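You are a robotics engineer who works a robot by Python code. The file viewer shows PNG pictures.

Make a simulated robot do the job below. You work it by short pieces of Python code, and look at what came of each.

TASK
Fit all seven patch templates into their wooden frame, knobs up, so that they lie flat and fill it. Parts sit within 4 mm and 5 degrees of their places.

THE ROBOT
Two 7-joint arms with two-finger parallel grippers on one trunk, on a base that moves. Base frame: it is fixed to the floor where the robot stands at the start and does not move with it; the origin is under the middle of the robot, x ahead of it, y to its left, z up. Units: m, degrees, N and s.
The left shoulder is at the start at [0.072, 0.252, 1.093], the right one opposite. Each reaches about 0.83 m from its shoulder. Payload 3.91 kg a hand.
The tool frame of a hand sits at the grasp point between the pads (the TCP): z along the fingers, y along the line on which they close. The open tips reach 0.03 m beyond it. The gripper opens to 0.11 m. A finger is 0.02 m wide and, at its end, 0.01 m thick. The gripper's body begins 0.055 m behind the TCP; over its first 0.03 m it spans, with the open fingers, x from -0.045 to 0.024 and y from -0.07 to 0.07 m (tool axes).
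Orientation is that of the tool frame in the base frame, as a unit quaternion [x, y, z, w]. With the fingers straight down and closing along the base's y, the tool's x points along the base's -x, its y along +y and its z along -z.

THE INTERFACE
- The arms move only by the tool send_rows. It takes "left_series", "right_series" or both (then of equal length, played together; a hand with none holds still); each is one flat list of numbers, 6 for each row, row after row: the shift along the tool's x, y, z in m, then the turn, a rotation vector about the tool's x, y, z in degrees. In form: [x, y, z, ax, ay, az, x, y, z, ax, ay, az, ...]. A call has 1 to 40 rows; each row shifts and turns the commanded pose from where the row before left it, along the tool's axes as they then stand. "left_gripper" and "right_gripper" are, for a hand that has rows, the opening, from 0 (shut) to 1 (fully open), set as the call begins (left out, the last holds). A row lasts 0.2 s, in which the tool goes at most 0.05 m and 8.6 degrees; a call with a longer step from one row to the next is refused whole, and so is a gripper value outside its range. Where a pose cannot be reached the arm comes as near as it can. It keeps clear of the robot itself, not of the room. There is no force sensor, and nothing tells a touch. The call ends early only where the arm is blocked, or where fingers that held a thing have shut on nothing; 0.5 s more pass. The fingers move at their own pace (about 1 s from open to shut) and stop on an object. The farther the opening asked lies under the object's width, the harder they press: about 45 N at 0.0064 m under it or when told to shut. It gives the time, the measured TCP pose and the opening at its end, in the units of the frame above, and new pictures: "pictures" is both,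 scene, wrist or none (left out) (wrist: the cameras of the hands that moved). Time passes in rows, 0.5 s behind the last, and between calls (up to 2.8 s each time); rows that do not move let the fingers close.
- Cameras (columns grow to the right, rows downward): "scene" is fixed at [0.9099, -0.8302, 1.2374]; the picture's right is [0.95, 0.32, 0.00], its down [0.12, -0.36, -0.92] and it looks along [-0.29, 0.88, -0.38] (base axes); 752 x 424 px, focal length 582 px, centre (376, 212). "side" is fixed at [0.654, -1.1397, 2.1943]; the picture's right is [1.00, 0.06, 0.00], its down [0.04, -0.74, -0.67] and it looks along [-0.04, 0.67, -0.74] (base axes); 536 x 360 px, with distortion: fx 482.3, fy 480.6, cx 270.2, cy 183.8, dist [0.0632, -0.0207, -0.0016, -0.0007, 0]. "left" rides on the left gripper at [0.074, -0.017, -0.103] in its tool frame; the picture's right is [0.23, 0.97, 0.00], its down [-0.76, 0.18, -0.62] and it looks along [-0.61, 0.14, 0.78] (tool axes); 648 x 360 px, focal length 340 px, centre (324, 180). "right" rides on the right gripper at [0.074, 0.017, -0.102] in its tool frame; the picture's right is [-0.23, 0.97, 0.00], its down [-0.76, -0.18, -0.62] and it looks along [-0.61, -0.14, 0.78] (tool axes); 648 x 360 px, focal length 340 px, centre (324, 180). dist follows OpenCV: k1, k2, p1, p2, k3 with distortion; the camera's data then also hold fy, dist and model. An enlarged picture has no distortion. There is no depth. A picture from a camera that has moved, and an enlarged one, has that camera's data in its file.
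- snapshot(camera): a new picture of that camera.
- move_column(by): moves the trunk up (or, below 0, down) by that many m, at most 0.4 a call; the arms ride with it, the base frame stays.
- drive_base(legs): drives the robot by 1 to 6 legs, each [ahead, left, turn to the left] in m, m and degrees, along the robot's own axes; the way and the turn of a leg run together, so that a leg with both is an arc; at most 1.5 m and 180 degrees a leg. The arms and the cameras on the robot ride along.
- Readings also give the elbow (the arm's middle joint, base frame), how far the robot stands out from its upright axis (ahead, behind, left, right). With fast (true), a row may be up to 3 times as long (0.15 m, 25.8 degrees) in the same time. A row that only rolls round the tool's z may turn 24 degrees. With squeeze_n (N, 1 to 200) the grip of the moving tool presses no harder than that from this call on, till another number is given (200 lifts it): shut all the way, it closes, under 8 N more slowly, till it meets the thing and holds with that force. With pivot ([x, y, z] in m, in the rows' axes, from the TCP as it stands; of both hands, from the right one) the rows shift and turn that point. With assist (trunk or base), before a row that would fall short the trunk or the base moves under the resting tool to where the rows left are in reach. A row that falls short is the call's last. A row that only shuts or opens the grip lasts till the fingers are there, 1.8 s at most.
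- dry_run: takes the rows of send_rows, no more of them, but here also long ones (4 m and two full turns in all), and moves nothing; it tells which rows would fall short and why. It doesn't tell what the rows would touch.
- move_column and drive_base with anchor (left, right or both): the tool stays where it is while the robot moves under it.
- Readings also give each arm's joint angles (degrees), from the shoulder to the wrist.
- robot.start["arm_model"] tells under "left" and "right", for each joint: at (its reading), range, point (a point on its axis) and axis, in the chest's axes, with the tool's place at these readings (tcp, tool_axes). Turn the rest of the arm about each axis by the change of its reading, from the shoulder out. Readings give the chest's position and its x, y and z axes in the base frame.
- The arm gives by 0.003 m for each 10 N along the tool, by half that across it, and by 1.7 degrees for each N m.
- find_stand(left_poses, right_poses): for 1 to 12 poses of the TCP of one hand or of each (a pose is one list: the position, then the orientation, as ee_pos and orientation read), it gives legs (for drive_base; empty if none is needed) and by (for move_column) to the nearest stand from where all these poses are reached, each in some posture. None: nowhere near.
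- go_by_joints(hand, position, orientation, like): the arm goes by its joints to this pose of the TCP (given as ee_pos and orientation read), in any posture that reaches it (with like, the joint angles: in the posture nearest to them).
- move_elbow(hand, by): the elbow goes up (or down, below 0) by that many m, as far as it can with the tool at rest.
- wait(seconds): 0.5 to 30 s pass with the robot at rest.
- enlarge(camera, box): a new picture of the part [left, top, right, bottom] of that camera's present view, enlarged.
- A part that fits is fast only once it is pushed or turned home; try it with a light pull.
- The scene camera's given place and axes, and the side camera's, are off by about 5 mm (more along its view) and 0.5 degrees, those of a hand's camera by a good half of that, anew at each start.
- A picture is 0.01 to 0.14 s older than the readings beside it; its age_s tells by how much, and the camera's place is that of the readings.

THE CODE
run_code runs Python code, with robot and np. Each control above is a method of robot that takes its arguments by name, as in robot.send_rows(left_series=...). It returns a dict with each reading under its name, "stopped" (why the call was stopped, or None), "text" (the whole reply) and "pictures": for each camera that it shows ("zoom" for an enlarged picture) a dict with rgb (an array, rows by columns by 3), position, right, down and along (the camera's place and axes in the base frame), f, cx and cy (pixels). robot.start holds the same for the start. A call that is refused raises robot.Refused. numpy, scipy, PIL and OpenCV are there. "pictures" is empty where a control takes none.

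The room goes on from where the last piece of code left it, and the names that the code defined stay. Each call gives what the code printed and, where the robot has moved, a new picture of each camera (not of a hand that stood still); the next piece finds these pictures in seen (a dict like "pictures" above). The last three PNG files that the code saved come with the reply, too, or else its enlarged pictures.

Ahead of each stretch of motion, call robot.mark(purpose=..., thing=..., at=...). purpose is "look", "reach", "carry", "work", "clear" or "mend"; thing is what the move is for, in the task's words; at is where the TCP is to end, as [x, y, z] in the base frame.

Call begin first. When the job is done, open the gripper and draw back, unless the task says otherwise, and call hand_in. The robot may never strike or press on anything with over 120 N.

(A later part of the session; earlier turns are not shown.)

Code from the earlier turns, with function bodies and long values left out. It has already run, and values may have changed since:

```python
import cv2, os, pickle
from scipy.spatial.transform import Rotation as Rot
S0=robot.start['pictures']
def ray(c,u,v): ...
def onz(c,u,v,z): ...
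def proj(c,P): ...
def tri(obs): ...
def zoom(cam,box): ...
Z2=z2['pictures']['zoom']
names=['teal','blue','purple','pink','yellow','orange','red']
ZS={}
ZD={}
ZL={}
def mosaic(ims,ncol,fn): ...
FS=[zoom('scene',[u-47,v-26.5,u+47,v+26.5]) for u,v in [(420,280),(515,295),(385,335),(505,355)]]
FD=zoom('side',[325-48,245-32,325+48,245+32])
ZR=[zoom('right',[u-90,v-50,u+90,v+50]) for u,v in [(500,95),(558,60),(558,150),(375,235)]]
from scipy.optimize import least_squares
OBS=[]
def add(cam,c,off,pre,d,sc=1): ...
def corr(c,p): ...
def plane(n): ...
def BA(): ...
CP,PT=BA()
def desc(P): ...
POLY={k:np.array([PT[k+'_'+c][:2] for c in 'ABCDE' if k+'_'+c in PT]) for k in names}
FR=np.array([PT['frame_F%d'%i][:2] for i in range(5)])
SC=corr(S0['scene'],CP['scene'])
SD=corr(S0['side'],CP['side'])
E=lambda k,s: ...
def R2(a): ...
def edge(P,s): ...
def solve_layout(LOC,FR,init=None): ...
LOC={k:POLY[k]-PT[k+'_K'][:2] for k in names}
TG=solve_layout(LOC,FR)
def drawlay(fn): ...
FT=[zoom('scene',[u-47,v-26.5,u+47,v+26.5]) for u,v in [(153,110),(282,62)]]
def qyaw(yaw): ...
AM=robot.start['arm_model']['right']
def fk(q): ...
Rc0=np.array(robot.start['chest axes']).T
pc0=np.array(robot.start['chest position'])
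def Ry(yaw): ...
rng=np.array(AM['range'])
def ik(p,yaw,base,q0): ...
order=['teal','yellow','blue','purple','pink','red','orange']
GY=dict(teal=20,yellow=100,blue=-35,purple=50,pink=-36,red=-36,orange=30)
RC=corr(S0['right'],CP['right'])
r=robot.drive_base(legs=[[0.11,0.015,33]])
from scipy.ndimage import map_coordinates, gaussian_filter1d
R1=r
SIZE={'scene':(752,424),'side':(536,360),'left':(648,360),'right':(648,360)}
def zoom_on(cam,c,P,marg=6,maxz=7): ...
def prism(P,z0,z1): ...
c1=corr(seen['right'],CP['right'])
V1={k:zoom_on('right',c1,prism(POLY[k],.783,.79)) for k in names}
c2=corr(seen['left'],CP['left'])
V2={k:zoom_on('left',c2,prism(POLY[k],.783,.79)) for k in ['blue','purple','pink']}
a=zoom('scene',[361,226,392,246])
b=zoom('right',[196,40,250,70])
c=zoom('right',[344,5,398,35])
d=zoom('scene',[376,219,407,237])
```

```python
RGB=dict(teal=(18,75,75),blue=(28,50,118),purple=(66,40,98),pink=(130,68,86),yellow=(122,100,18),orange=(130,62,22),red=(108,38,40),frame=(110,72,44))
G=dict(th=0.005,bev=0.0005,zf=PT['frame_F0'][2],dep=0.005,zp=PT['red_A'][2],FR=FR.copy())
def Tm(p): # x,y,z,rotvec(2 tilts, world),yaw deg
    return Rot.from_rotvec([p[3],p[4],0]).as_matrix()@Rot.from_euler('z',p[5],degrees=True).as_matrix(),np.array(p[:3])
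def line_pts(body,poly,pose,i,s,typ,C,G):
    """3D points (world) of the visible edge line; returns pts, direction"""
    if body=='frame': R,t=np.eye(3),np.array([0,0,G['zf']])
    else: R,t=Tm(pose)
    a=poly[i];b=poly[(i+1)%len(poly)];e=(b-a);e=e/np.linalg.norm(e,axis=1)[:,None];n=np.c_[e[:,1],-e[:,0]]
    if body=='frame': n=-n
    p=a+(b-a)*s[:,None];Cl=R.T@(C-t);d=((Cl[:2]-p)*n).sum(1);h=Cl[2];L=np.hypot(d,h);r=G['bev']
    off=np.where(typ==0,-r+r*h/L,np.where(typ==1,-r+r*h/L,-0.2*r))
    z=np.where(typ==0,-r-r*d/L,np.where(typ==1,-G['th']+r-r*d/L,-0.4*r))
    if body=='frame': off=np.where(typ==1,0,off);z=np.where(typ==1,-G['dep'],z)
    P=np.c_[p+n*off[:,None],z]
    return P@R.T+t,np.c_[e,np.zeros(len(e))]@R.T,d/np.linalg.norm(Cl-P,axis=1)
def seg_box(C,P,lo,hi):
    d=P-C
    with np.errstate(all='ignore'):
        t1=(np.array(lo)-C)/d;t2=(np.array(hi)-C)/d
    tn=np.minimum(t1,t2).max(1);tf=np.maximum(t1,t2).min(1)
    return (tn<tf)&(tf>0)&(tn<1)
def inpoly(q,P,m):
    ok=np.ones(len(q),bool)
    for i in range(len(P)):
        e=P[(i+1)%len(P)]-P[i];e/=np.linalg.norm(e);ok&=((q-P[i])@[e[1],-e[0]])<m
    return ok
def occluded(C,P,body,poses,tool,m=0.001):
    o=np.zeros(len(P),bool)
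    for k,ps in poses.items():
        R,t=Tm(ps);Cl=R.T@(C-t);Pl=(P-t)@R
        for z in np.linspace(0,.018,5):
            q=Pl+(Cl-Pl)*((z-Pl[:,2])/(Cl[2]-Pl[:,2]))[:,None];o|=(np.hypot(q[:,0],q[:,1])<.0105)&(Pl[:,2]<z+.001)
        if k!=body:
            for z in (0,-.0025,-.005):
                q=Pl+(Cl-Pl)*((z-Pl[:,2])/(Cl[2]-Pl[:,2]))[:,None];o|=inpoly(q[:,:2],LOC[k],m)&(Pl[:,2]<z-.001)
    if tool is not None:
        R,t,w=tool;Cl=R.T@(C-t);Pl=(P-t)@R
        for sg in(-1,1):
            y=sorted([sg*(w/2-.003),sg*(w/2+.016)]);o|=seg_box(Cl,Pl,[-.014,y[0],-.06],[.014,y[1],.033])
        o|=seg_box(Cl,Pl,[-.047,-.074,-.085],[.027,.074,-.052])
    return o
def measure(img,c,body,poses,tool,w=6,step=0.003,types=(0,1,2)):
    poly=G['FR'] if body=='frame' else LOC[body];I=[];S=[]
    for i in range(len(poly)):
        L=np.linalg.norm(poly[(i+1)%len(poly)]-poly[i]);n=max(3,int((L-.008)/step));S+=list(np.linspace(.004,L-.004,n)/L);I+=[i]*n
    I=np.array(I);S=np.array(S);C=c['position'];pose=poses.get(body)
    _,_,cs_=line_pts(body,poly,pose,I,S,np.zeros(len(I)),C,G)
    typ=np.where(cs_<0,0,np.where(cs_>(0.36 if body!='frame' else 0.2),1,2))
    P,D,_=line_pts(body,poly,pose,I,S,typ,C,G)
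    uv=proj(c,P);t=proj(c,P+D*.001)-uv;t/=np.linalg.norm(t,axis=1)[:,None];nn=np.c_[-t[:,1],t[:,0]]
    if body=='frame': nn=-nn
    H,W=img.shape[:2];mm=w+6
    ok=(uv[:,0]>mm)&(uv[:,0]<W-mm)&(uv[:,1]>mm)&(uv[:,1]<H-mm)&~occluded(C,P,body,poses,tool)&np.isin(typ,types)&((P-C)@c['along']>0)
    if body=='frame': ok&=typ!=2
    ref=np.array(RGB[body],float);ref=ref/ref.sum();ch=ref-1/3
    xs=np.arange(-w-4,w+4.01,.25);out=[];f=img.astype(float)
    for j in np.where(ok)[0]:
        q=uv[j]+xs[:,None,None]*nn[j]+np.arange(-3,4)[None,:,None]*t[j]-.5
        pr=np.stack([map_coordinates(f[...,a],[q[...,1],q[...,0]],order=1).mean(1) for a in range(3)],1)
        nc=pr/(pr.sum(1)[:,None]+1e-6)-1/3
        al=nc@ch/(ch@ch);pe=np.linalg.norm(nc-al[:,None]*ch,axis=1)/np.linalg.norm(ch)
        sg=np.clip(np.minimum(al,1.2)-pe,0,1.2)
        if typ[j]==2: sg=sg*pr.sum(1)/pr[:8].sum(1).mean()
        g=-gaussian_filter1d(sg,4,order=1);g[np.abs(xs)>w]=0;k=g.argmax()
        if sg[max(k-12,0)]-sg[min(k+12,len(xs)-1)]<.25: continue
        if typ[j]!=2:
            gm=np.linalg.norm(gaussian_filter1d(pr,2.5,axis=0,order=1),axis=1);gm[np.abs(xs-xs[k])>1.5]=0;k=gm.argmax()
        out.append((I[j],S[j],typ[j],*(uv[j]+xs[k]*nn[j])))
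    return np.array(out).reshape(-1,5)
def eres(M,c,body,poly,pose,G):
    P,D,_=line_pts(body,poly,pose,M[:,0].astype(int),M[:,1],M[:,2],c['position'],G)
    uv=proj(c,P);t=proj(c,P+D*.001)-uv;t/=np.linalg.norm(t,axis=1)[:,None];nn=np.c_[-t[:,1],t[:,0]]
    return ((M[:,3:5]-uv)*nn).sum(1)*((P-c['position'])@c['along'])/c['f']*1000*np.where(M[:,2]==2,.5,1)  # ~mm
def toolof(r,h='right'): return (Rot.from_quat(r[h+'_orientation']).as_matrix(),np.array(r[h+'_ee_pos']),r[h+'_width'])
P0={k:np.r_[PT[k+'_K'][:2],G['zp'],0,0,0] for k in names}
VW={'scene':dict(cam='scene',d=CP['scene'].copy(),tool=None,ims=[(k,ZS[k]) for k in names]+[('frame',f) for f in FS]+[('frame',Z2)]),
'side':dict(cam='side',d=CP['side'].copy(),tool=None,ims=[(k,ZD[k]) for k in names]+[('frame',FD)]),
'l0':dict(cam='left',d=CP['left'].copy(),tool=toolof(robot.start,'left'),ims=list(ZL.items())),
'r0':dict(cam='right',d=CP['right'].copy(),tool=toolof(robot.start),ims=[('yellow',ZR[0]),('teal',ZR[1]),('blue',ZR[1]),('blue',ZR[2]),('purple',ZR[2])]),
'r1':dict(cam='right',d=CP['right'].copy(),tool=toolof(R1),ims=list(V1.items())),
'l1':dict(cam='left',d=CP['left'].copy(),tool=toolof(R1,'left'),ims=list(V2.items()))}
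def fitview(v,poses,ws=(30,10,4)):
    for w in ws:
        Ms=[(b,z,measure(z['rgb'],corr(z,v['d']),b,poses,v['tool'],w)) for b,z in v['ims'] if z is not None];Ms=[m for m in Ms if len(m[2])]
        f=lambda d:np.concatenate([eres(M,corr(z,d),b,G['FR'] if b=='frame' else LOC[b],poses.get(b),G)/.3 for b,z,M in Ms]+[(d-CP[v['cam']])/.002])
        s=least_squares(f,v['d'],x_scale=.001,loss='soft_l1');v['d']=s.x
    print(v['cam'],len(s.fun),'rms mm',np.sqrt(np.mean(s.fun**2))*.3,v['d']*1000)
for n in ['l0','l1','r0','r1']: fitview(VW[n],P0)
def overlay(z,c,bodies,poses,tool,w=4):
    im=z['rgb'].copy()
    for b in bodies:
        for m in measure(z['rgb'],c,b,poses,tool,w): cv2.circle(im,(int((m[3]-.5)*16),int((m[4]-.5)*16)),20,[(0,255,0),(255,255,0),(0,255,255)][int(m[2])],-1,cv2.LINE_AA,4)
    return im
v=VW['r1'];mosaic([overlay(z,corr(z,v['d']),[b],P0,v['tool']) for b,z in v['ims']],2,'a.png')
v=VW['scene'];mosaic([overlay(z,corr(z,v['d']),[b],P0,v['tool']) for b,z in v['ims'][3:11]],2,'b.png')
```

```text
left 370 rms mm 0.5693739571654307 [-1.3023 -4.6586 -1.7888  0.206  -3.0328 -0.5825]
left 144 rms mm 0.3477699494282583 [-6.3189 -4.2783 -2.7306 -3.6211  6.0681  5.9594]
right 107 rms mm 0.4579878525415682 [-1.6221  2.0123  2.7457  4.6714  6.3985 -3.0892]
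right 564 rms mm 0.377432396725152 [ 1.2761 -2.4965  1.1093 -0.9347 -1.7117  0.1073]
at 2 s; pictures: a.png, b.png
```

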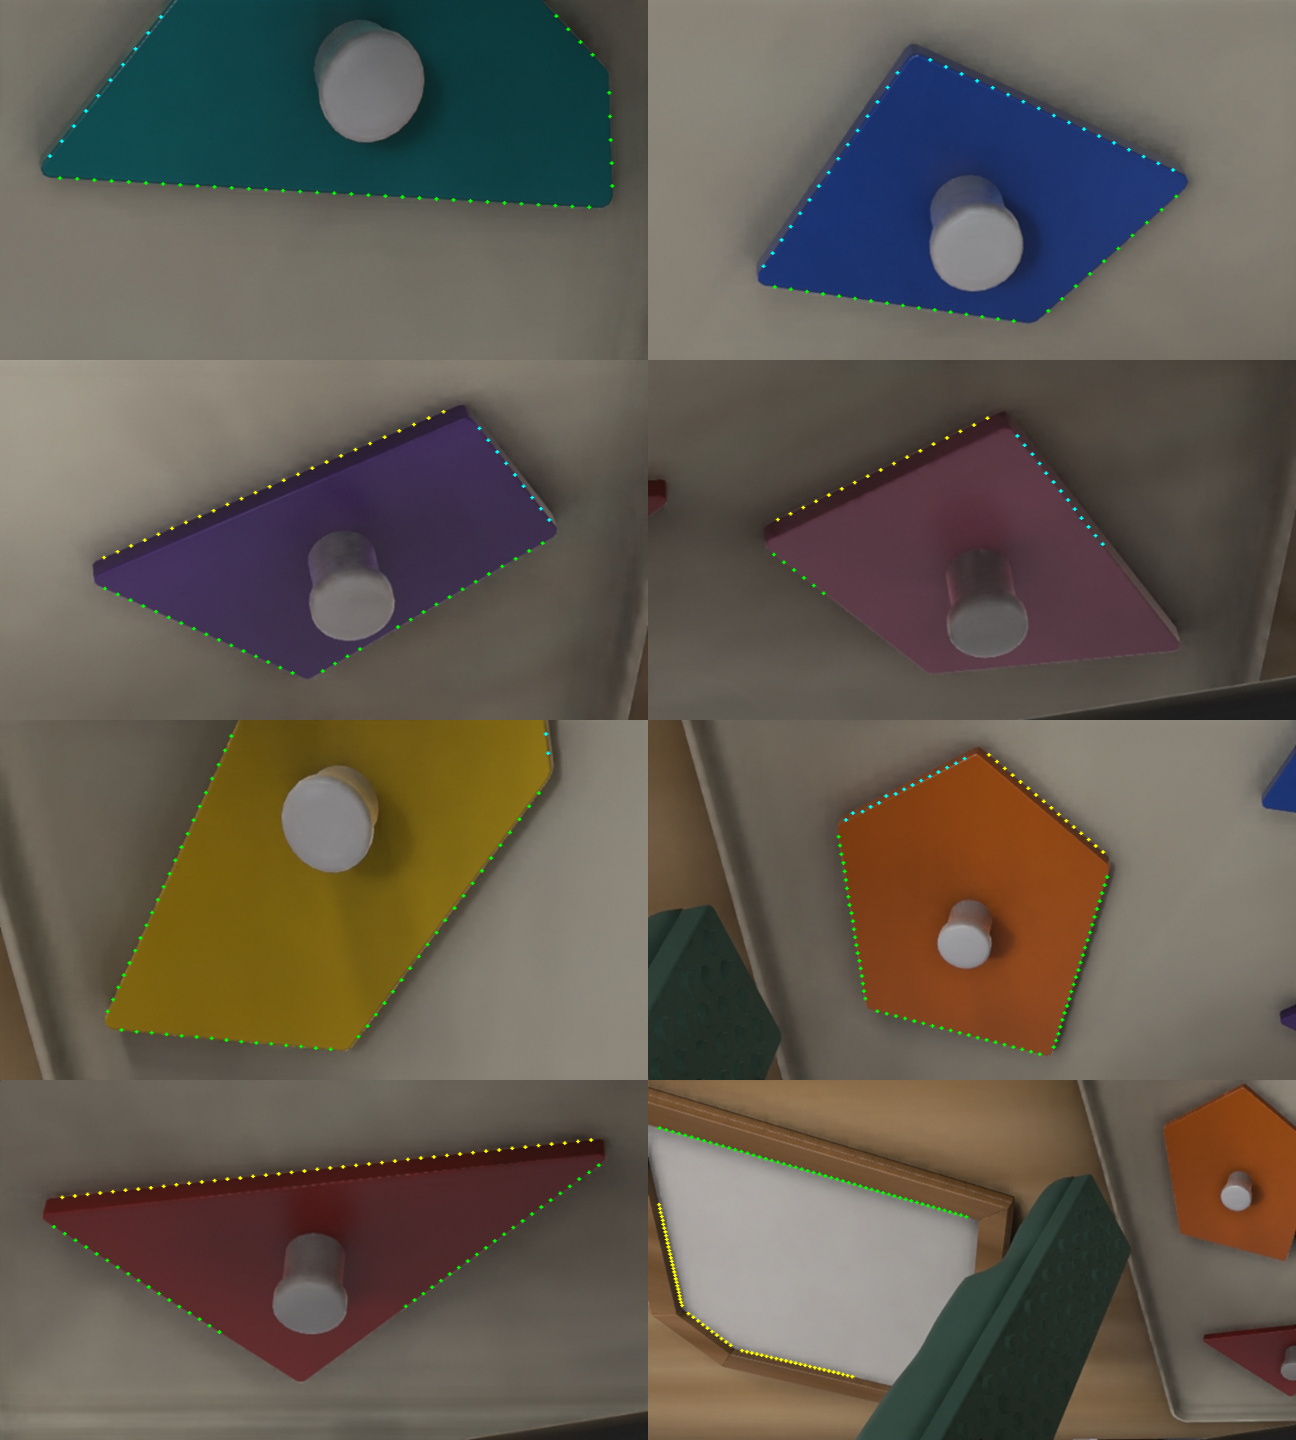

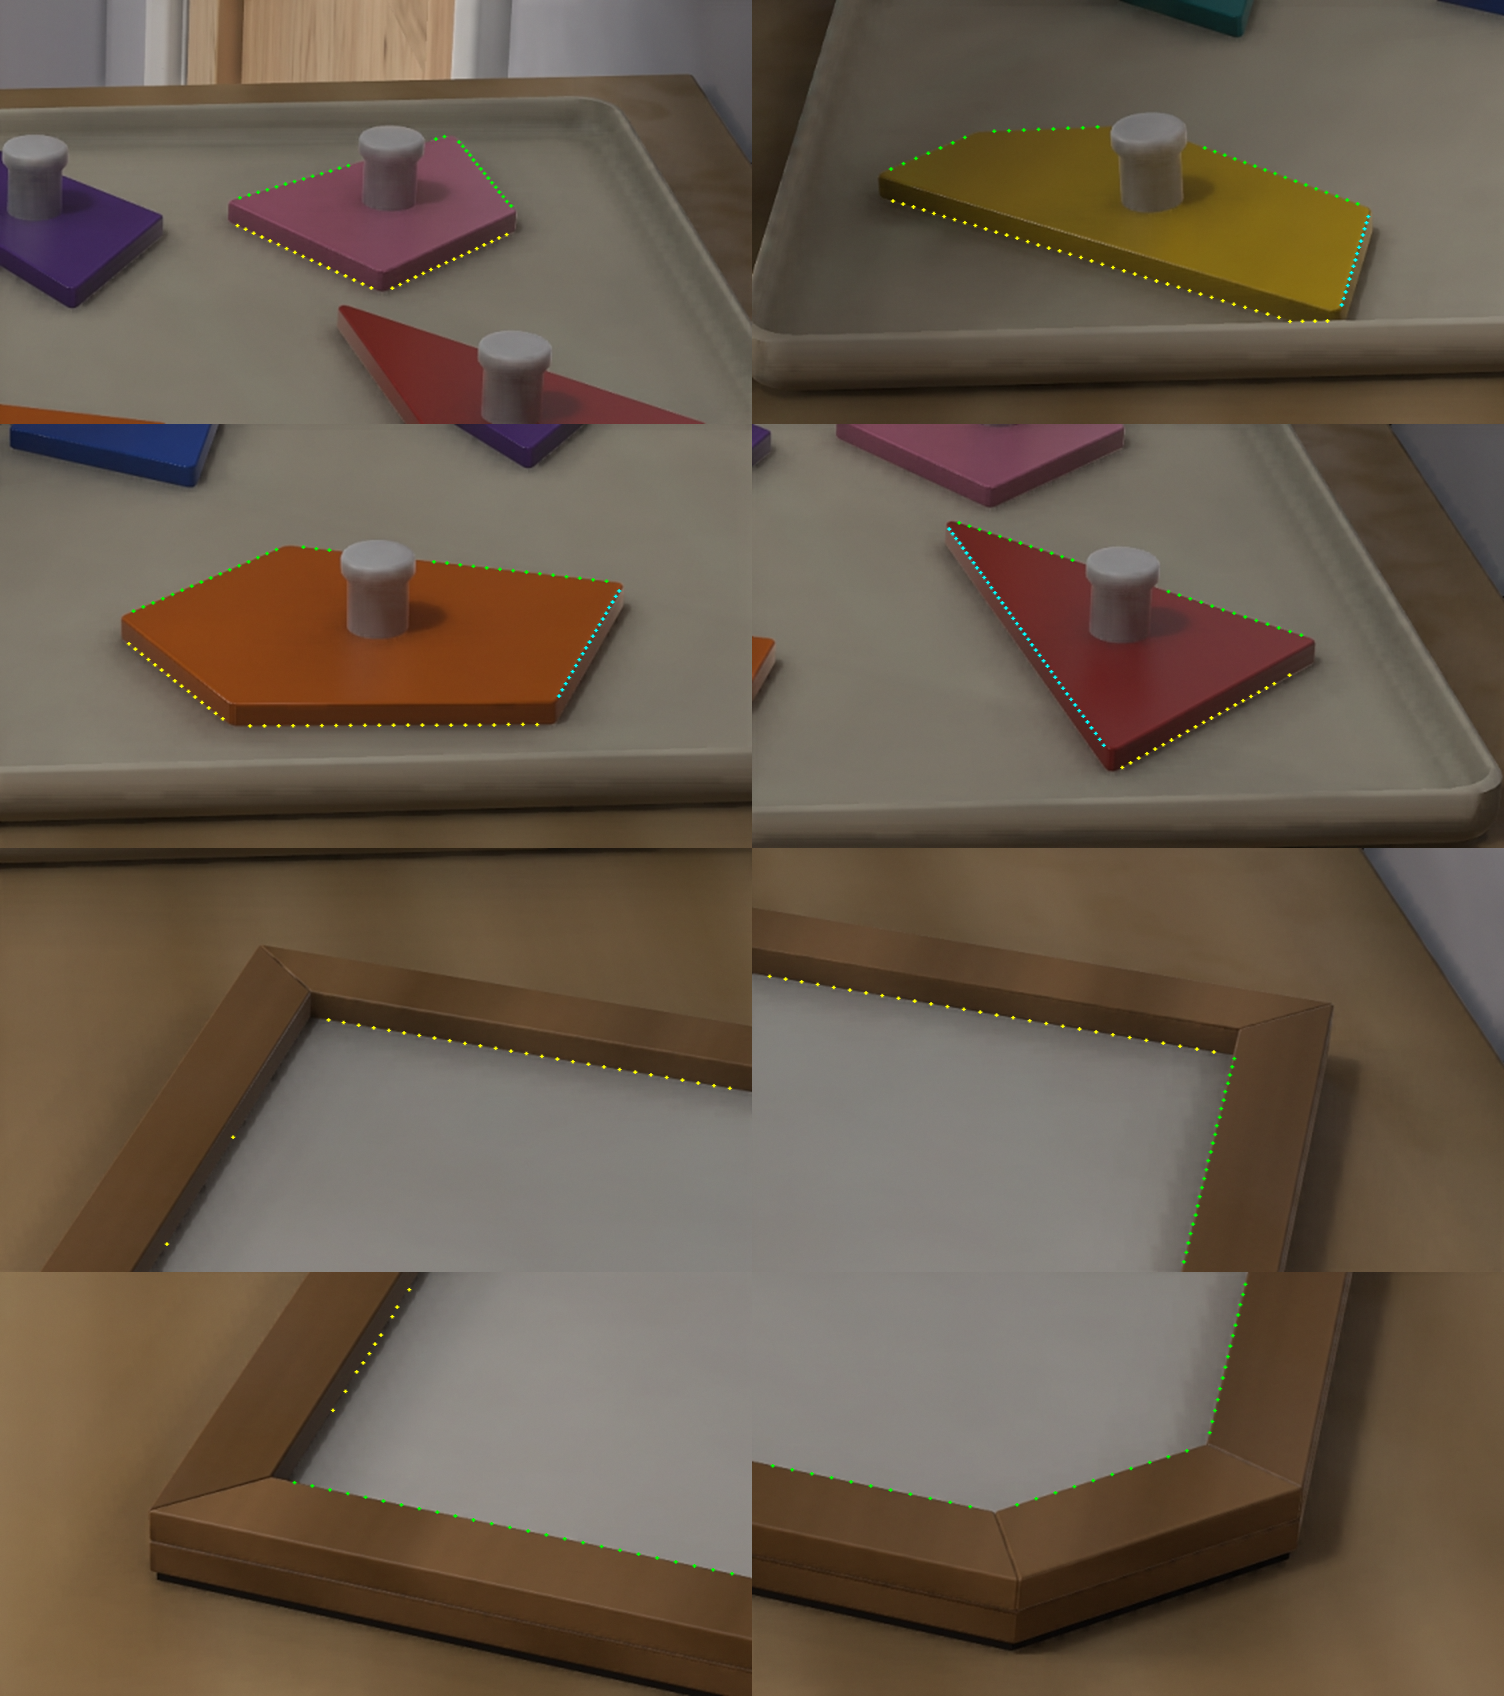

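```python
import time
TIPS=[]
for f,h,uv in [(FT[0],'right',(595,194)),(FT[1],'left',(1236-752,279))]:
    R,t,w=toolof(robot.start,h);TIPS.append((f,t+R@[0,w/2,.03],np.array(uv,float)))
PO=[o for o in OBS if o[2].endswith('_K') or o[2].startswith('frame_F')]
G['kh']=0.018
def BA2(w=4):
    vn=list(VW);Ms=[]
    for n in vn:
        v=VW[n]
        for b,z in v['ims']:
            if z is None: continue
            M=measure(z['rgb'],corr(z,v['d']),b,{k:P0[k] for k in v.get('there',names)},v['tool'],w)
            if len(M): Ms.append((n,b,z,M))
    gk=['th','bev','zf','dep','zp','kh']
    x0=np.concatenate([VW[n]['d'] for n in vn]+[CP['left'],CP['right']]+[[G[k] for k in gk],G['FR'].ravel()]+[np.r_[P0[k][:2],LOC[k].ravel()] for k in names])
    def un(x):
        i=6*len(vn);D=dict(zip(vn,x[:i].reshape(-1,6)));H=dict(left=x[i:i+6],right=x[i+6:i+12]);i+=12
        g=dict(zip(gk,x[i:i+6]));g['FR']=x[i+6:i+16].reshape(5,2);i+=16;ps={};lc={}
        for k in names:
            n=LOC[k].size;ps[k]=np.r_[x[i:i+2],g['zp'],0,0,0];lc[k]=x[i+2:i+2+n].reshape(-1,2);i+=2+n
        return D,H,g,ps,lc
    def f(x,split=False):
        D,H,g,ps,lc=un(x)
        r=[eres(M,corr(z,D[n]),b,g['FR'] if b=='frame' else lc[b],ps.get(b),g) for n,b,z,M in Ms]
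        if split: return r
        r=np.concatenate(r);r=[r/np.sqrt(1+np.abs(r)/.25)/.25]
        for cam,c,n,u,v in PO:
            P=np.r_[g['FR'][int(n[-1])],g['zf']-.0002] if n[0]=='f' else ps[n[:-2]][:3]+[0,0,g['kh']]
            r.append((proj(corr(c,D[{'left':'l0'}.get(cam,cam)]),P)[0]-(u,v))/1.0)
        for c,P,uv in TIPS: r.append((proj(corr(c,D['scene']),P)[0]-uv)/5)
        pr=np.array([.004,.004,.007,.006,.006,.006])
        for n in vn:
            cam=VW[n]['cam'];r.append(D[n]/pr if cam not in H else (D[n]-H[cam])/np.array([.001]*3+[.0012]*3))
        r+=[H['left']/pr/.55,H['right']/pr/.55,[(g['bev']-.0005)/.0002]]
        return np.concatenate(r)
    s=least_squares(f,x0,x_scale=.001,max_nfev=8)
    D,H,g,ps,lc=un(s.x);rs=f(s.x,True)
    for n in vn:
        VW[n]['d']=D[n].copy();a=np.concatenate([r for r,m in zip(rs,Ms) if m[0]==n]);print(n,len(a),'med',np.round(np.median(abs(a)),3),D[n]*1000)
    CP.update(H);CP['scene']=D['scene'].copy();CP['side']=D['side'].copy();G.update(g);P0.update(ps);LOC.update(lc)
    print({k:round(g[k],5) for k in gk},H['right']*1000)
t=time.time();BA2(5);print(time.time()-t);BA2(3)
for k in names: print(k,P0[k][:3],*desc(LOC[k]))
FR=G['FR'];print(FR,*desc(FR))
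TG=solve_layout(LOC,FR,TG);print(TG)
```

```text
scene 859 med 0.039 [ 2.5004 -2.2551  3.9601 -8.5414  1.1532  5.6601]
side 730 med 0.054 [-0.1412 -1.7412  1.2659  3.2785  6.6698 -0.3435]
l0 373 med 0.042 [-1.2179 -2.3171 -1.4159  4.8416 -4.6229 -1.482 ]
r0 100 med 0.031 [ 1.0362  0.1638  1.4847  2.6032 -0.5219  0.6071]
r1 562 med 0.048 [ 0.3323 -0.6103  1.5908  3.2522 -0.9128  0.2346]
l1 125 med 0.02 [-0.9675 -2.6952 -0.9207  4.8691 -3.1223 -0.2526]
{'th': np.float64(0.00554), 'bev': np.float64(0.00043), 'zf': np.float64(0.79304), 'dep': np.float64(0.00563), 'zp': np.float64(0.78902), 'kh': np.float64(0.01737)} [ 0.6202 -0.2023  1.4876  2.7461 -0.6729  0.3947]
13.45041012763977
scene 869 med 0.03 [ 2.5766 -2.2822  2.2461 -8.9215  1.547   5.6877]
side 737 med 0.014 [-0.09   -1.9972 -1.1114  3.0451  6.9012 -0.4875]
l0 352 med 0.029 [-1.2185 -2.1108 -1.2909  4.9817 -3.9855 -1.5022]
r0 114 med 0.025 [ 0.9787  0.1119  1.6848  2.4691 -0.3179  0.6109]
r1 544 med 0.034 [ 0.4477 -0.4047  1.7663  3.2795 -0.9231  0.3967]
l1 119 med 0.016 [-0.4538 -2.4371 -0.9776  4.7618 -2.8643 -0.4991]
{'th': np.float64(0.00555), 'bev': np.float64(0.00041), 'zf': np.float64(0.79252), 'dep': np.float64(0.00568), 'zp': np.float64(0.78848), 'kh': np.float64(0.01742)} [ 0.6464 -0.1327  1.6693  2.6961 -0.582   0.4726]
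teal [0.4335 0.2005 0.7885] [ 76.9 106.8  23.7  67.6] [ 90.   54.   72.9 143.1] 3806 [ -19.2  106.8 -146.1 -109.1]
blue [0.5307 0.2155 0.7885] [55.1 57.8 41.3 61.5] [ 96.8  67.8 122.7  72.7] 2685 [-11.3 100.8 158.2 -94.5]
purple [0.6121 0.2674 0.7885] [86.6 57.5 63.  37.2] [100.3  57.  112.4  90.3] 3257 [ -41.9   81.1  148.7 -121.6]
pink [0.6989 0.302  0.7885] [61.3 57.  58.4 82.3] [ 91.1  79.1 127.7  62.1] 3842 [ -36.1   64.7  117.  -125. ]
yellow [0.4924 0.0506 0.7885] [133.7  53.7  73.4  39.3  31.7] [ 83.   61.1 125.7 135.2 135.1] 5757 [ -14.6  104.3  158.6 -156.6 -111.7]
orange [0.6302 0.1065 0.7885] [53.4 72.1 67.3 82.5 56.3] [107.5 118.7 107.7  88.7 117.4] 7361 [ -42.8   18.6   90.9 -177.9 -115.3]
red [0.754  0.1764 0.7885] [138.   83.  110.3] [37.  53.1 89.9] 4582 [-62.   64.9 155. ]
[[ 0.708  -0.0355]
 [ 0.7022 -0.2168]
 [ 0.8555 -0.2215]
 [ 0.8846 -0.194 ]
 [ 0.8894 -0.041 ]] [181.4 153.4  40.1 153.1 181.5] [ 90.1  89.9 134.9 135.2  89.9] 32549 [-91.8  -1.8  43.4  88.2 178.3]
gaps [0.8399 1.0119] res [-0.28 -0.02  0.09  0.01  0.06  0.03  0.07  0.01  0.03  0.08 -0.05  0.06 -0.02  0.02  0.14 -0.1  -0.24  0.02  0.15 -0.11  0.    0.06  0.12  0.09
  0.09 -0.16 -0.09 -0.06  0.04 -0.   -0.1   0.1   0.11 -0.07 -0.    0.03 -0.06 -0.13  0.22 -0.15 -0.09  0.09 -0.02  0.02 -0.05]
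{'teal': array([ 0.7314, -0.1849, 17.3604]), 'blue': array([ 0.8582, -0.1406, 99.6523]), 'purple': array([  0.8634,  -0.0803, -60.4584]), 'pink': array([  0.8097,  -0.0684, 113.8001]), 'yellow': array([   0.8247,   -0.1917, -160.1642]), 'orange': array([  0.7805,  -0.1298, -13.3421]), 'red': array([  0.7349,  -0.0749, 113.1757])}
at 2 s; pictures: none, as the robot has not moved
```

```python
c2=corr(seen['left'],VW['l1']['d']);print('wall n',[onz(c2,u,v,0)@[.931,.365,0] for u,v in [(232,62),(303,92)]])
CAMOFF=np.array([0.0742,0.0173,-0.1023])
CMD=dict(p=np.array([0.4551,0.1237,1.0683]),R=Rot.from_quat(R1['right_orientation']).as_matrix())
LOG=[]
def yawof(R): return np.degrees(np.arctan2(-R[1,0],-R[0,0]))
def torows(poses):
    p,R=CMD['p'],CMD['R'];rows=[]
    for q,Q in poses:
        rows+=[*(R.T@(q-p)),*Rot.from_matrix(R.T@Q).as_rotvec(degrees=True)];p,R=q,Q
    return [float(x) for x in rows]
def path(p1,R1_,up=0,down=0,vmax=0.042,wmax=8.2,nmin=3,rot=(0,1)):
    """smooth curve from the commanded pose; leaves upward by 'up' and arrives from 'down' above"""
    p0,R0=CMD['p'],CMD['R'];p1=np.array(p1,float);u=np.linspace(0,1,600)[:,None];ez=np.array([0,0,1.])
    from scipy.special import comb
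    cp=[p0,p0+ez*up*.7,p0+ez*up,p1+ez*down,p1+ez*down*.7,p1]
    C=sum(comb(5,i)*u**i*(1-u)**(5-i)*cp[i] for i in range(6))
    rv=Rot.from_matrix(R0.T@R1_).as_rotvec();ang=np.degrees(np.linalg.norm(rv))
    ds=np.linalg.norm(np.diff(C,axis=0),axis=1)+1e-12;s=np.r_[0,np.cumsum(ds)];fr=np.clip((s/s[-1]-rot[0])/(rot[1]-rot[0]),0,1)
    tau=np.r_[0,np.cumsum(np.maximum(ds/vmax,np.diff(fr)*ang/wmax))]
    n=nmin
    while True:
        wv=np.minimum(1,np.minimum(np.arange(n)+.7,n-np.arange(n)-.4)/2.5)
        if wv.sum()>=tau[-1]: break
        n+=1
    ts=np.cumsum(wv)/wv.sum()*tau[-1]
    return [(np.array([np.interp(t,tau,C[:,a]) for a in range(3)]),R0@Rot.from_rotvec(rv*np.interp(t,tau,fr)).as_matrix()) for t in ts]
def send(poses,grip=None,check=False,**kw):
    global LAST
    rows=torows(poses)
    if check:
        d=robot.dry_run(right_series=rows);print('DRY',d['text'])
        if check=='only': return d
    if grip is not None: kw['right_gripper']=grip
    r=robot.send_rows(right_series=rows,pictures='wrist',**kw)
    CMD['p'],CMD['R']=poses[-1][0].copy(),poses[-1][1].copy();LAST=r
    c=r['pictures']['right'];LOG.append((CMD['p'].copy(),CMD['R'].copy(),r))
    print('rows',len(poses),'stopped',r['stopped'],'cmd',CMD['p'],round(yawof(CMD['R']),2),'read-cmd',np.round((r['right_ee_pos']-CMD['p'])*1000,1),'cam-cmd',np.round((c['position']-CMD['R']@CAMOFF-CMD['p'])*1000,1),
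      'rot',np.round(Rot.from_matrix(toolof(r)[0]@CMD['R'].T).as_rotvec(degrees=True),2),'w',r['right_width'],'q',r['right_joint angles'],'chest',r['chest position'],'elbow',r['right_elbow'])
    if r['stopped']: print(r['text']);raise RuntimeError('stopped')
    return r
ps=path([*P0['teal'][:2],0.858],Ry(-27),down=0.08,rot=(0,.9))
d=send(ps,check='only');print(d.keys())
```

```text
wall n [np.float64(0.8585256054661661), np.float64(0.8569192044693744)]
DRY every row is in reach
dict_keys(['stopped', 'text', 'every row is in reach', 'pictures'])
at 2 s; pictures: scene, side
```

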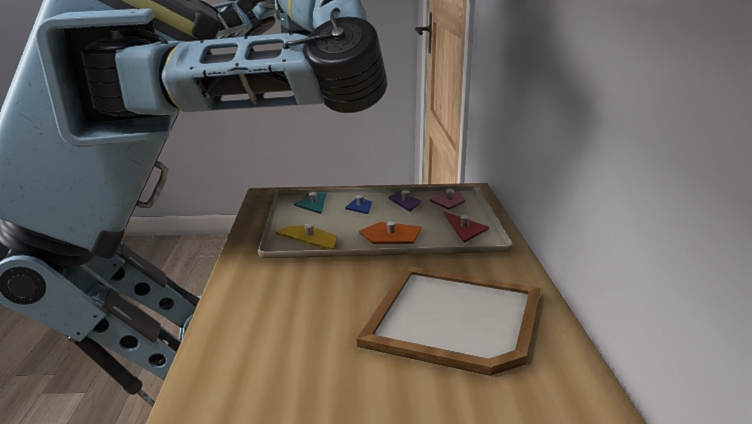

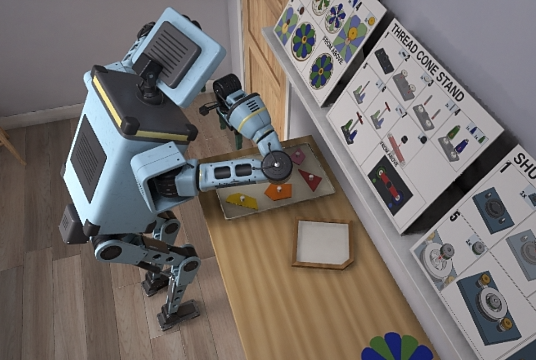

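```python
ZG=0.8225
robot.mark(purpose='reach',thing='teal patch template',at=[*map(float,P0['teal'][:2]),ZG])
r=send(ps,grip=0.33)
def wristview(r,bodies,poses,d0=None):
    d=(CP['right'] if d0 is None else d0).copy();c=corr(r['pictures']['right'],d);ims=[]
    for b in bodies:
        P=wpts(b,poses)
        if ((P-c['position'])@c['along']).min()<0.02: continue
        z=zoom_on('right',c,P,marg=12)
        if z is not None: ims.append((b,z))
    return dict(cam='right',d=d,tool=toolof(r),ims=ims)
def wpts(b,poses):
    if b=='frame': return prism(G['FR'],G['zf']-G['dep'],G['zf'])
    R,t=Tm(poses[b]);return prism(LOC[b],-G['th'],0)@R.T+t
v=wristview(r,names,P0);fitview(v,P0);VW['r2']=v
mosaic([overlay(z,corr(z,v['d']),[b],P0,v['tool']) for b,z in v['ims']],2,'a.png')
SC=corr(S0['scene'],CP['scene']);SD=corr(S0['side'],CP['side'])
def tipview(r,fn):
    u,v=proj(SC,CMD['p']+[0,0,-.04])[0];z=zoom('scene',[u-47,v-26.5,u+47,v+26.5]);im=cv2.convertScaleAbs(z['rgb'],alpha=1.6);cc=corr(z,CP['scene']);w=r['right_width']
    for sx in(-1,1):
        for y in (-w/2,w/2):
            a,b=proj(cc,CMD['p']+CMD['R']@[sx*.01,y,.03])[0];cv2.circle(im,(int(a),int(b)),2,(255,0,0),-1)
    z2=zoom('scene',[max(u-180,0),max(v-180,0),max(u-180,0)+360,max(v-180,0)+203])
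    mosaic([im,z2['rgb']],2,fn);return z
tz=tipview(r,'b.png')
```

```text
rows 11 stopped None cmd [0.4335 0.2005 0.858 ] -27.0 read-cmd [ 0.2 -0.4  0.8] cam-cmd [0.9 1.4 1.1] rot [-0.25 -0.06 -0.07] w 0.0365 q [114.6, 23.9, -92.9, 122.9, -97.0, 88.7, -20.7] chest [0.1435, 0.0754, 1.1025] elbow [0.6161, -0.0455, 1.0609]
right 109 rms mm 0.08793799071810264 [ 0.4061 -1.9353  1.8391  6.162  -0.646   1.5619]
at 5 s; pictures: scene, right, side, a.png, b.png
```

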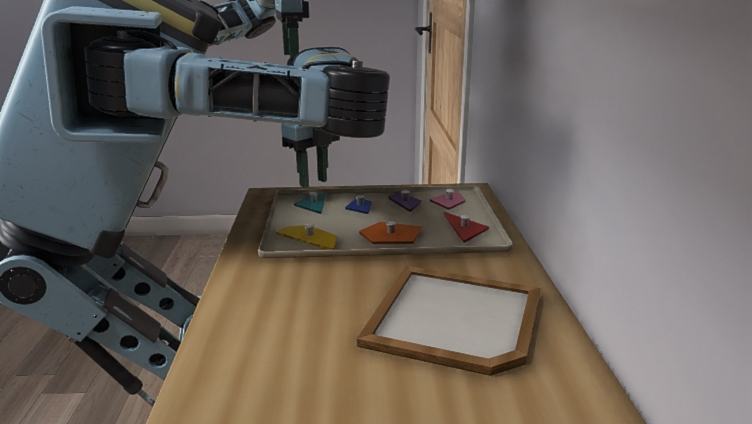

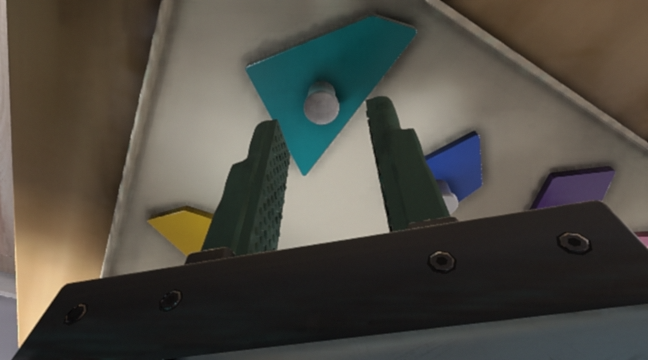

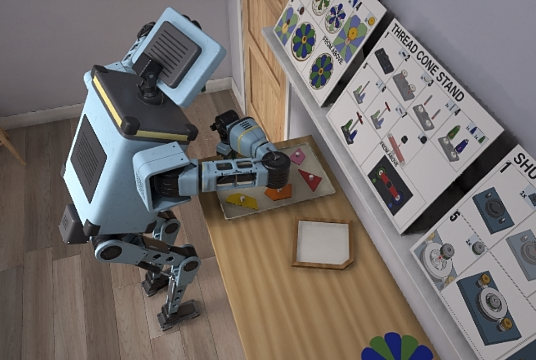

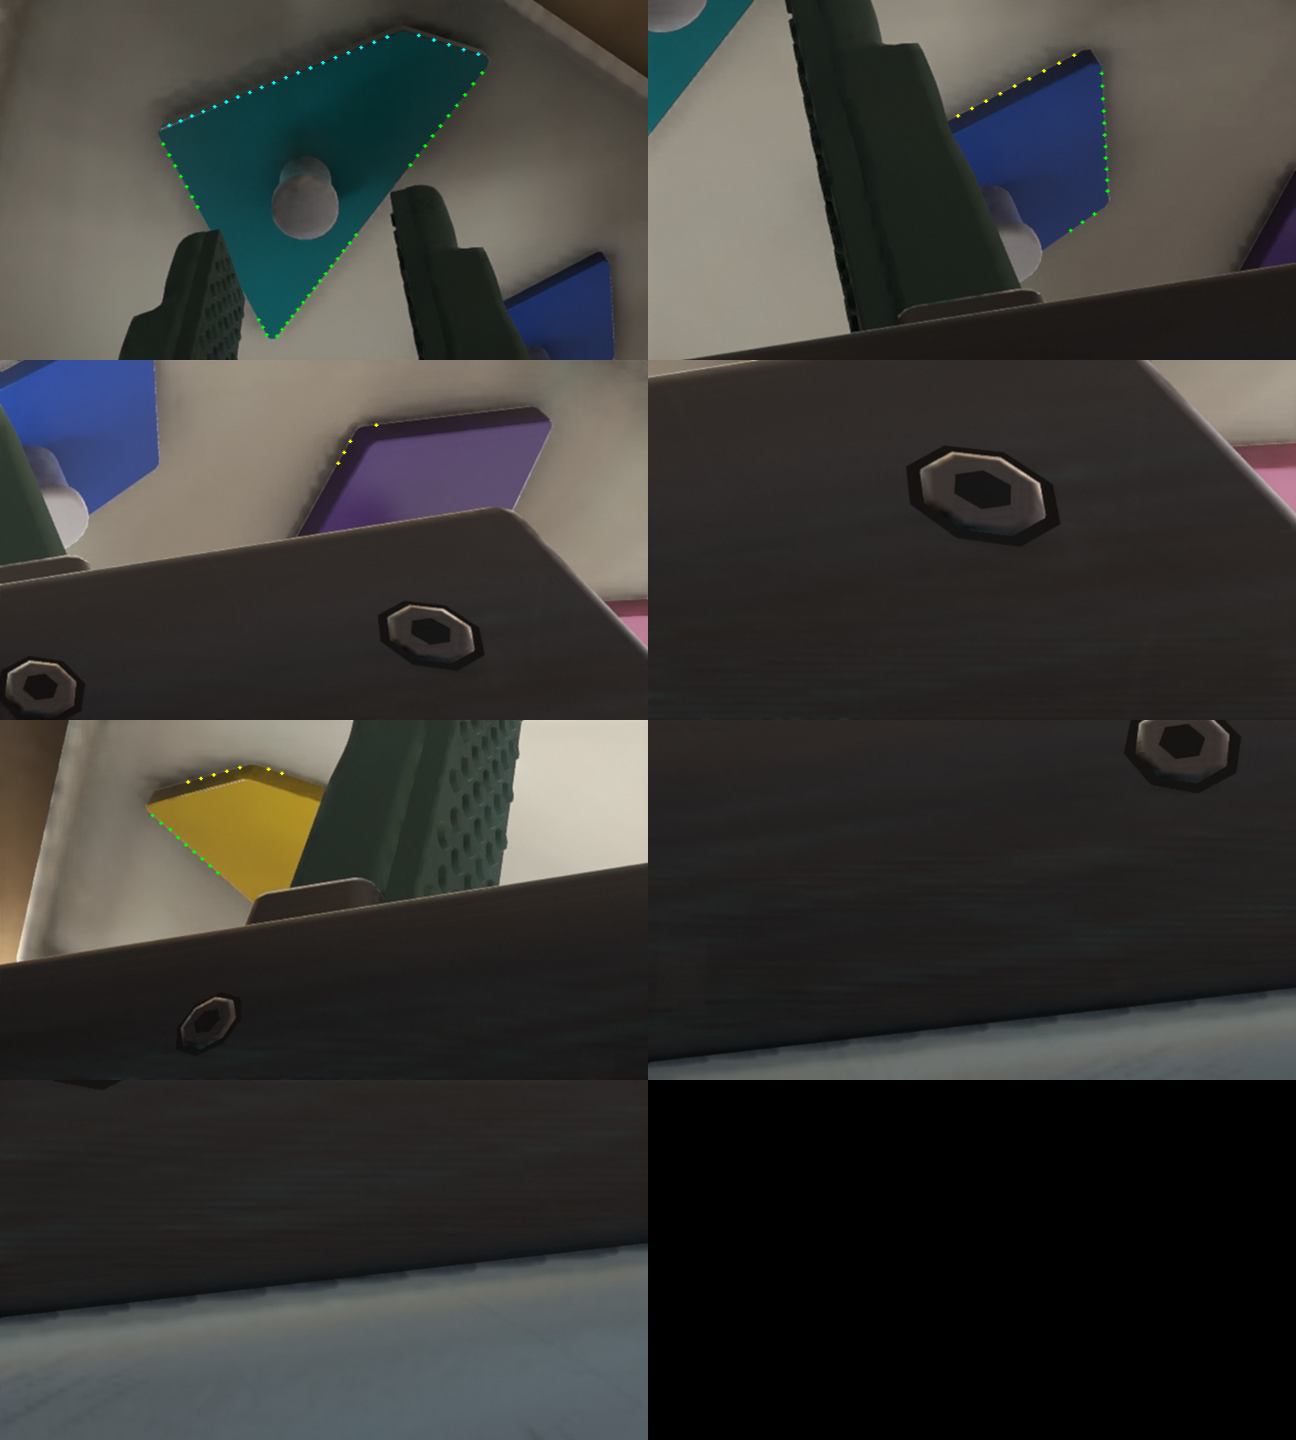

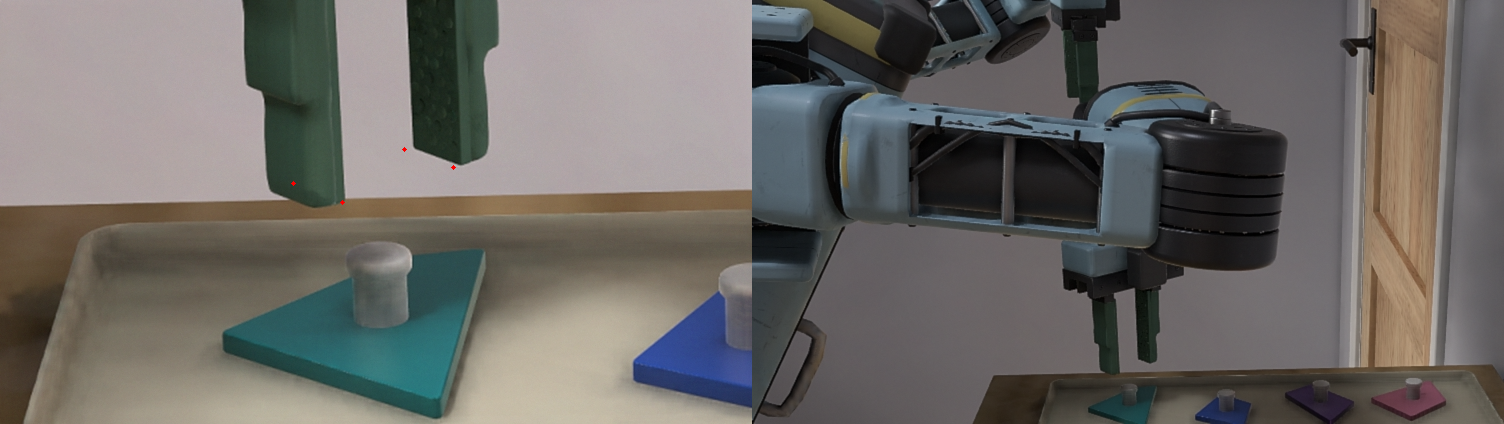

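```python
r=send(path([P0['teal'][0]-.0008,P0['teal'][1]-.0003,0.822],CMD['R'],vmax=.02))
r=send([(CMD['p'],CMD['R'])],grip=0,squeeze_n=25)
POSE={k:P0[k].copy() for k in names}
def fixedview(cam,bodies,poses):
    c=SC if cam=='scene' else SD
    return dict(cam=cam,d=CP[cam].copy(),tool=(CMD['R'].copy(),CMD['p'].copy(),LAST['right_width']),ims=[(b,zoom_on(cam,c,wpts(b,poses),marg=5,maxz=8)) for b in bodies])
def joint(views,poses,free6,free3=(),ws=(14,6,3),verbose=True,prior=None):
    """fit free pieces and wrist camera poses"""
    wv=[v for v in views if v['cam']=='right'];p00={k:poses[k].copy() for k in poses}
    for w in ws:
        Ms=[(v,b,z,measure(z['rgb'],corr(z,v['d']),b,poses,v['tool'],w,step=.002)) for v in views for b,z in v['ims'] if z is not None];Ms=[m for m in Ms if len(m[3])>2]
        x0=np.concatenate([v['d'] for v in wv]+[poses[k] for k in free6]+[poses[k][[0,1,5]] for k in free3])
        def st(x):
            i=0
            for v in wv: v['d']=x[i:i+6].copy();i+=6
            for k in free6: poses[k]=x[i:i+6].copy();i+=6
            for k in free3: poses[k]=poses[k].copy();poses[k][[0,1,5]]=x[i:i+3];i+=3
        def f(x,split=False):
            st(x);r=[eres(M,corr(z,v['d']),b,G['FR'] if b=='frame' else LOC[b],poses.get(b),G) for v,b,z,M in Ms]
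            if split: return r
            r=np.concatenate(r);sc=.1 if w<5 else .3
            r=np.sign(r)*np.sqrt(np.log1p((r/sc)**2))*.7
            return np.concatenate([r]+[(v['d']-CP['right'])/[.0015,.0015,.0015,.002,.002,.002] for v in wv]+[(poses[k]-p00[k])/[.005,.005,.005,.03,.03,5] for k in list(free6)+list(free3)]+([prior()] if prior else []))
        xs=np.concatenate([[.001]*6 for v in wv]+[[.001]*3+[.01,.01,1] for k in free6]+[[.001,.001,1] for k in free3])
        s=least_squares(f,x0,x_scale=xs,max_nfev=25);rs=f(s.x,True)
    if verbose: print(' | '.join('%s %s %d %.2f'%(m[0]['cam'],m[1],len(r),np.median(abs(r))) for r,m in zip(rs,Ms)))
    for v in wv: print('d',v['d']*1000)
def camT(v):
    c=corr(v['ims'][0][1],v['d']);return np.stack([c['right'],c['down'],c['along']],1),c['position']
def incam(v,pose):
    Rc,pc=camT(v);R,t=Tm(pose);return Rc.T@R,Rc.T@(t-pc)
def showp(k,p,ref): print(k,'dxyz mm',np.round((p[:3]-ref[:3])*1000,2),'tilt deg',np.round(np.degrees(p[3:5]),2),'dyaw',round(p[5]-ref[5],2))
def sheet(views,poses,fn,bodies=None,nc=2): mosaic([overlay(z,corr(z,v['d']),[b],poses,v['tool'],3) for v in views for b,z in v['ims'] if bodies is None or b in bodies],nc,fn)
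vs=[wristview(r,['teal','blue','yellow'],POSE,VW['r2']['d']),fixedview('scene',['teal'],POSE)]
joint(vs,POSE,['teal']);showp('teal',POSE['teal'],P0['teal']);print(incam(vs[0],POSE['teal'])[1])
sheet(vs,POSE,'a.png')
```

```text
rows 4 stopped None cmd [0.4327 0.2002 0.822 ] -27.0 read-cmd [ 0.2 -0.  -0.3] cam-cmd [-0.1  1.4  1.6] rot [-0.22  0.05 -0.07] w 0.0365 q [111.0, 23.5, -96.1, 121.5, -102.2, 86.4, -21.2] chest [0.1435, 0.0754, 1.1025] elbow [0.6156, -0.0445, 1.0399]
rows 1 stopped None cmd [0.4327 0.2002 0.822 ] -27.0 read-cmd [ 0.  -0.1 -0.6] cam-cmd [-0.3  1.3  1.3] rot [-0.22  0.05 -0.07] w 0.0155 q [111.0, 23.5, -96.1, 121.5, -102.3, 86.4, -21.2] chest [0.1435, 0.0754, 1.1025] elbow [0.6156, -0.0445, 1.0399]
right teal 64 0.02 | right blue 23 0.01 | scene teal 78 0.01
d [ 1.0989 -2.3797  2.8835  3.465  -0.0678  1.4071]
teal dxyz mm [ 1.06  2.02 -0.07] tilt deg [-0.04  0.09] dyaw 0.57
[ 0.0013 -0.0225  0.1525]
at 7 s; pictures: scene, right, side, a.png
```

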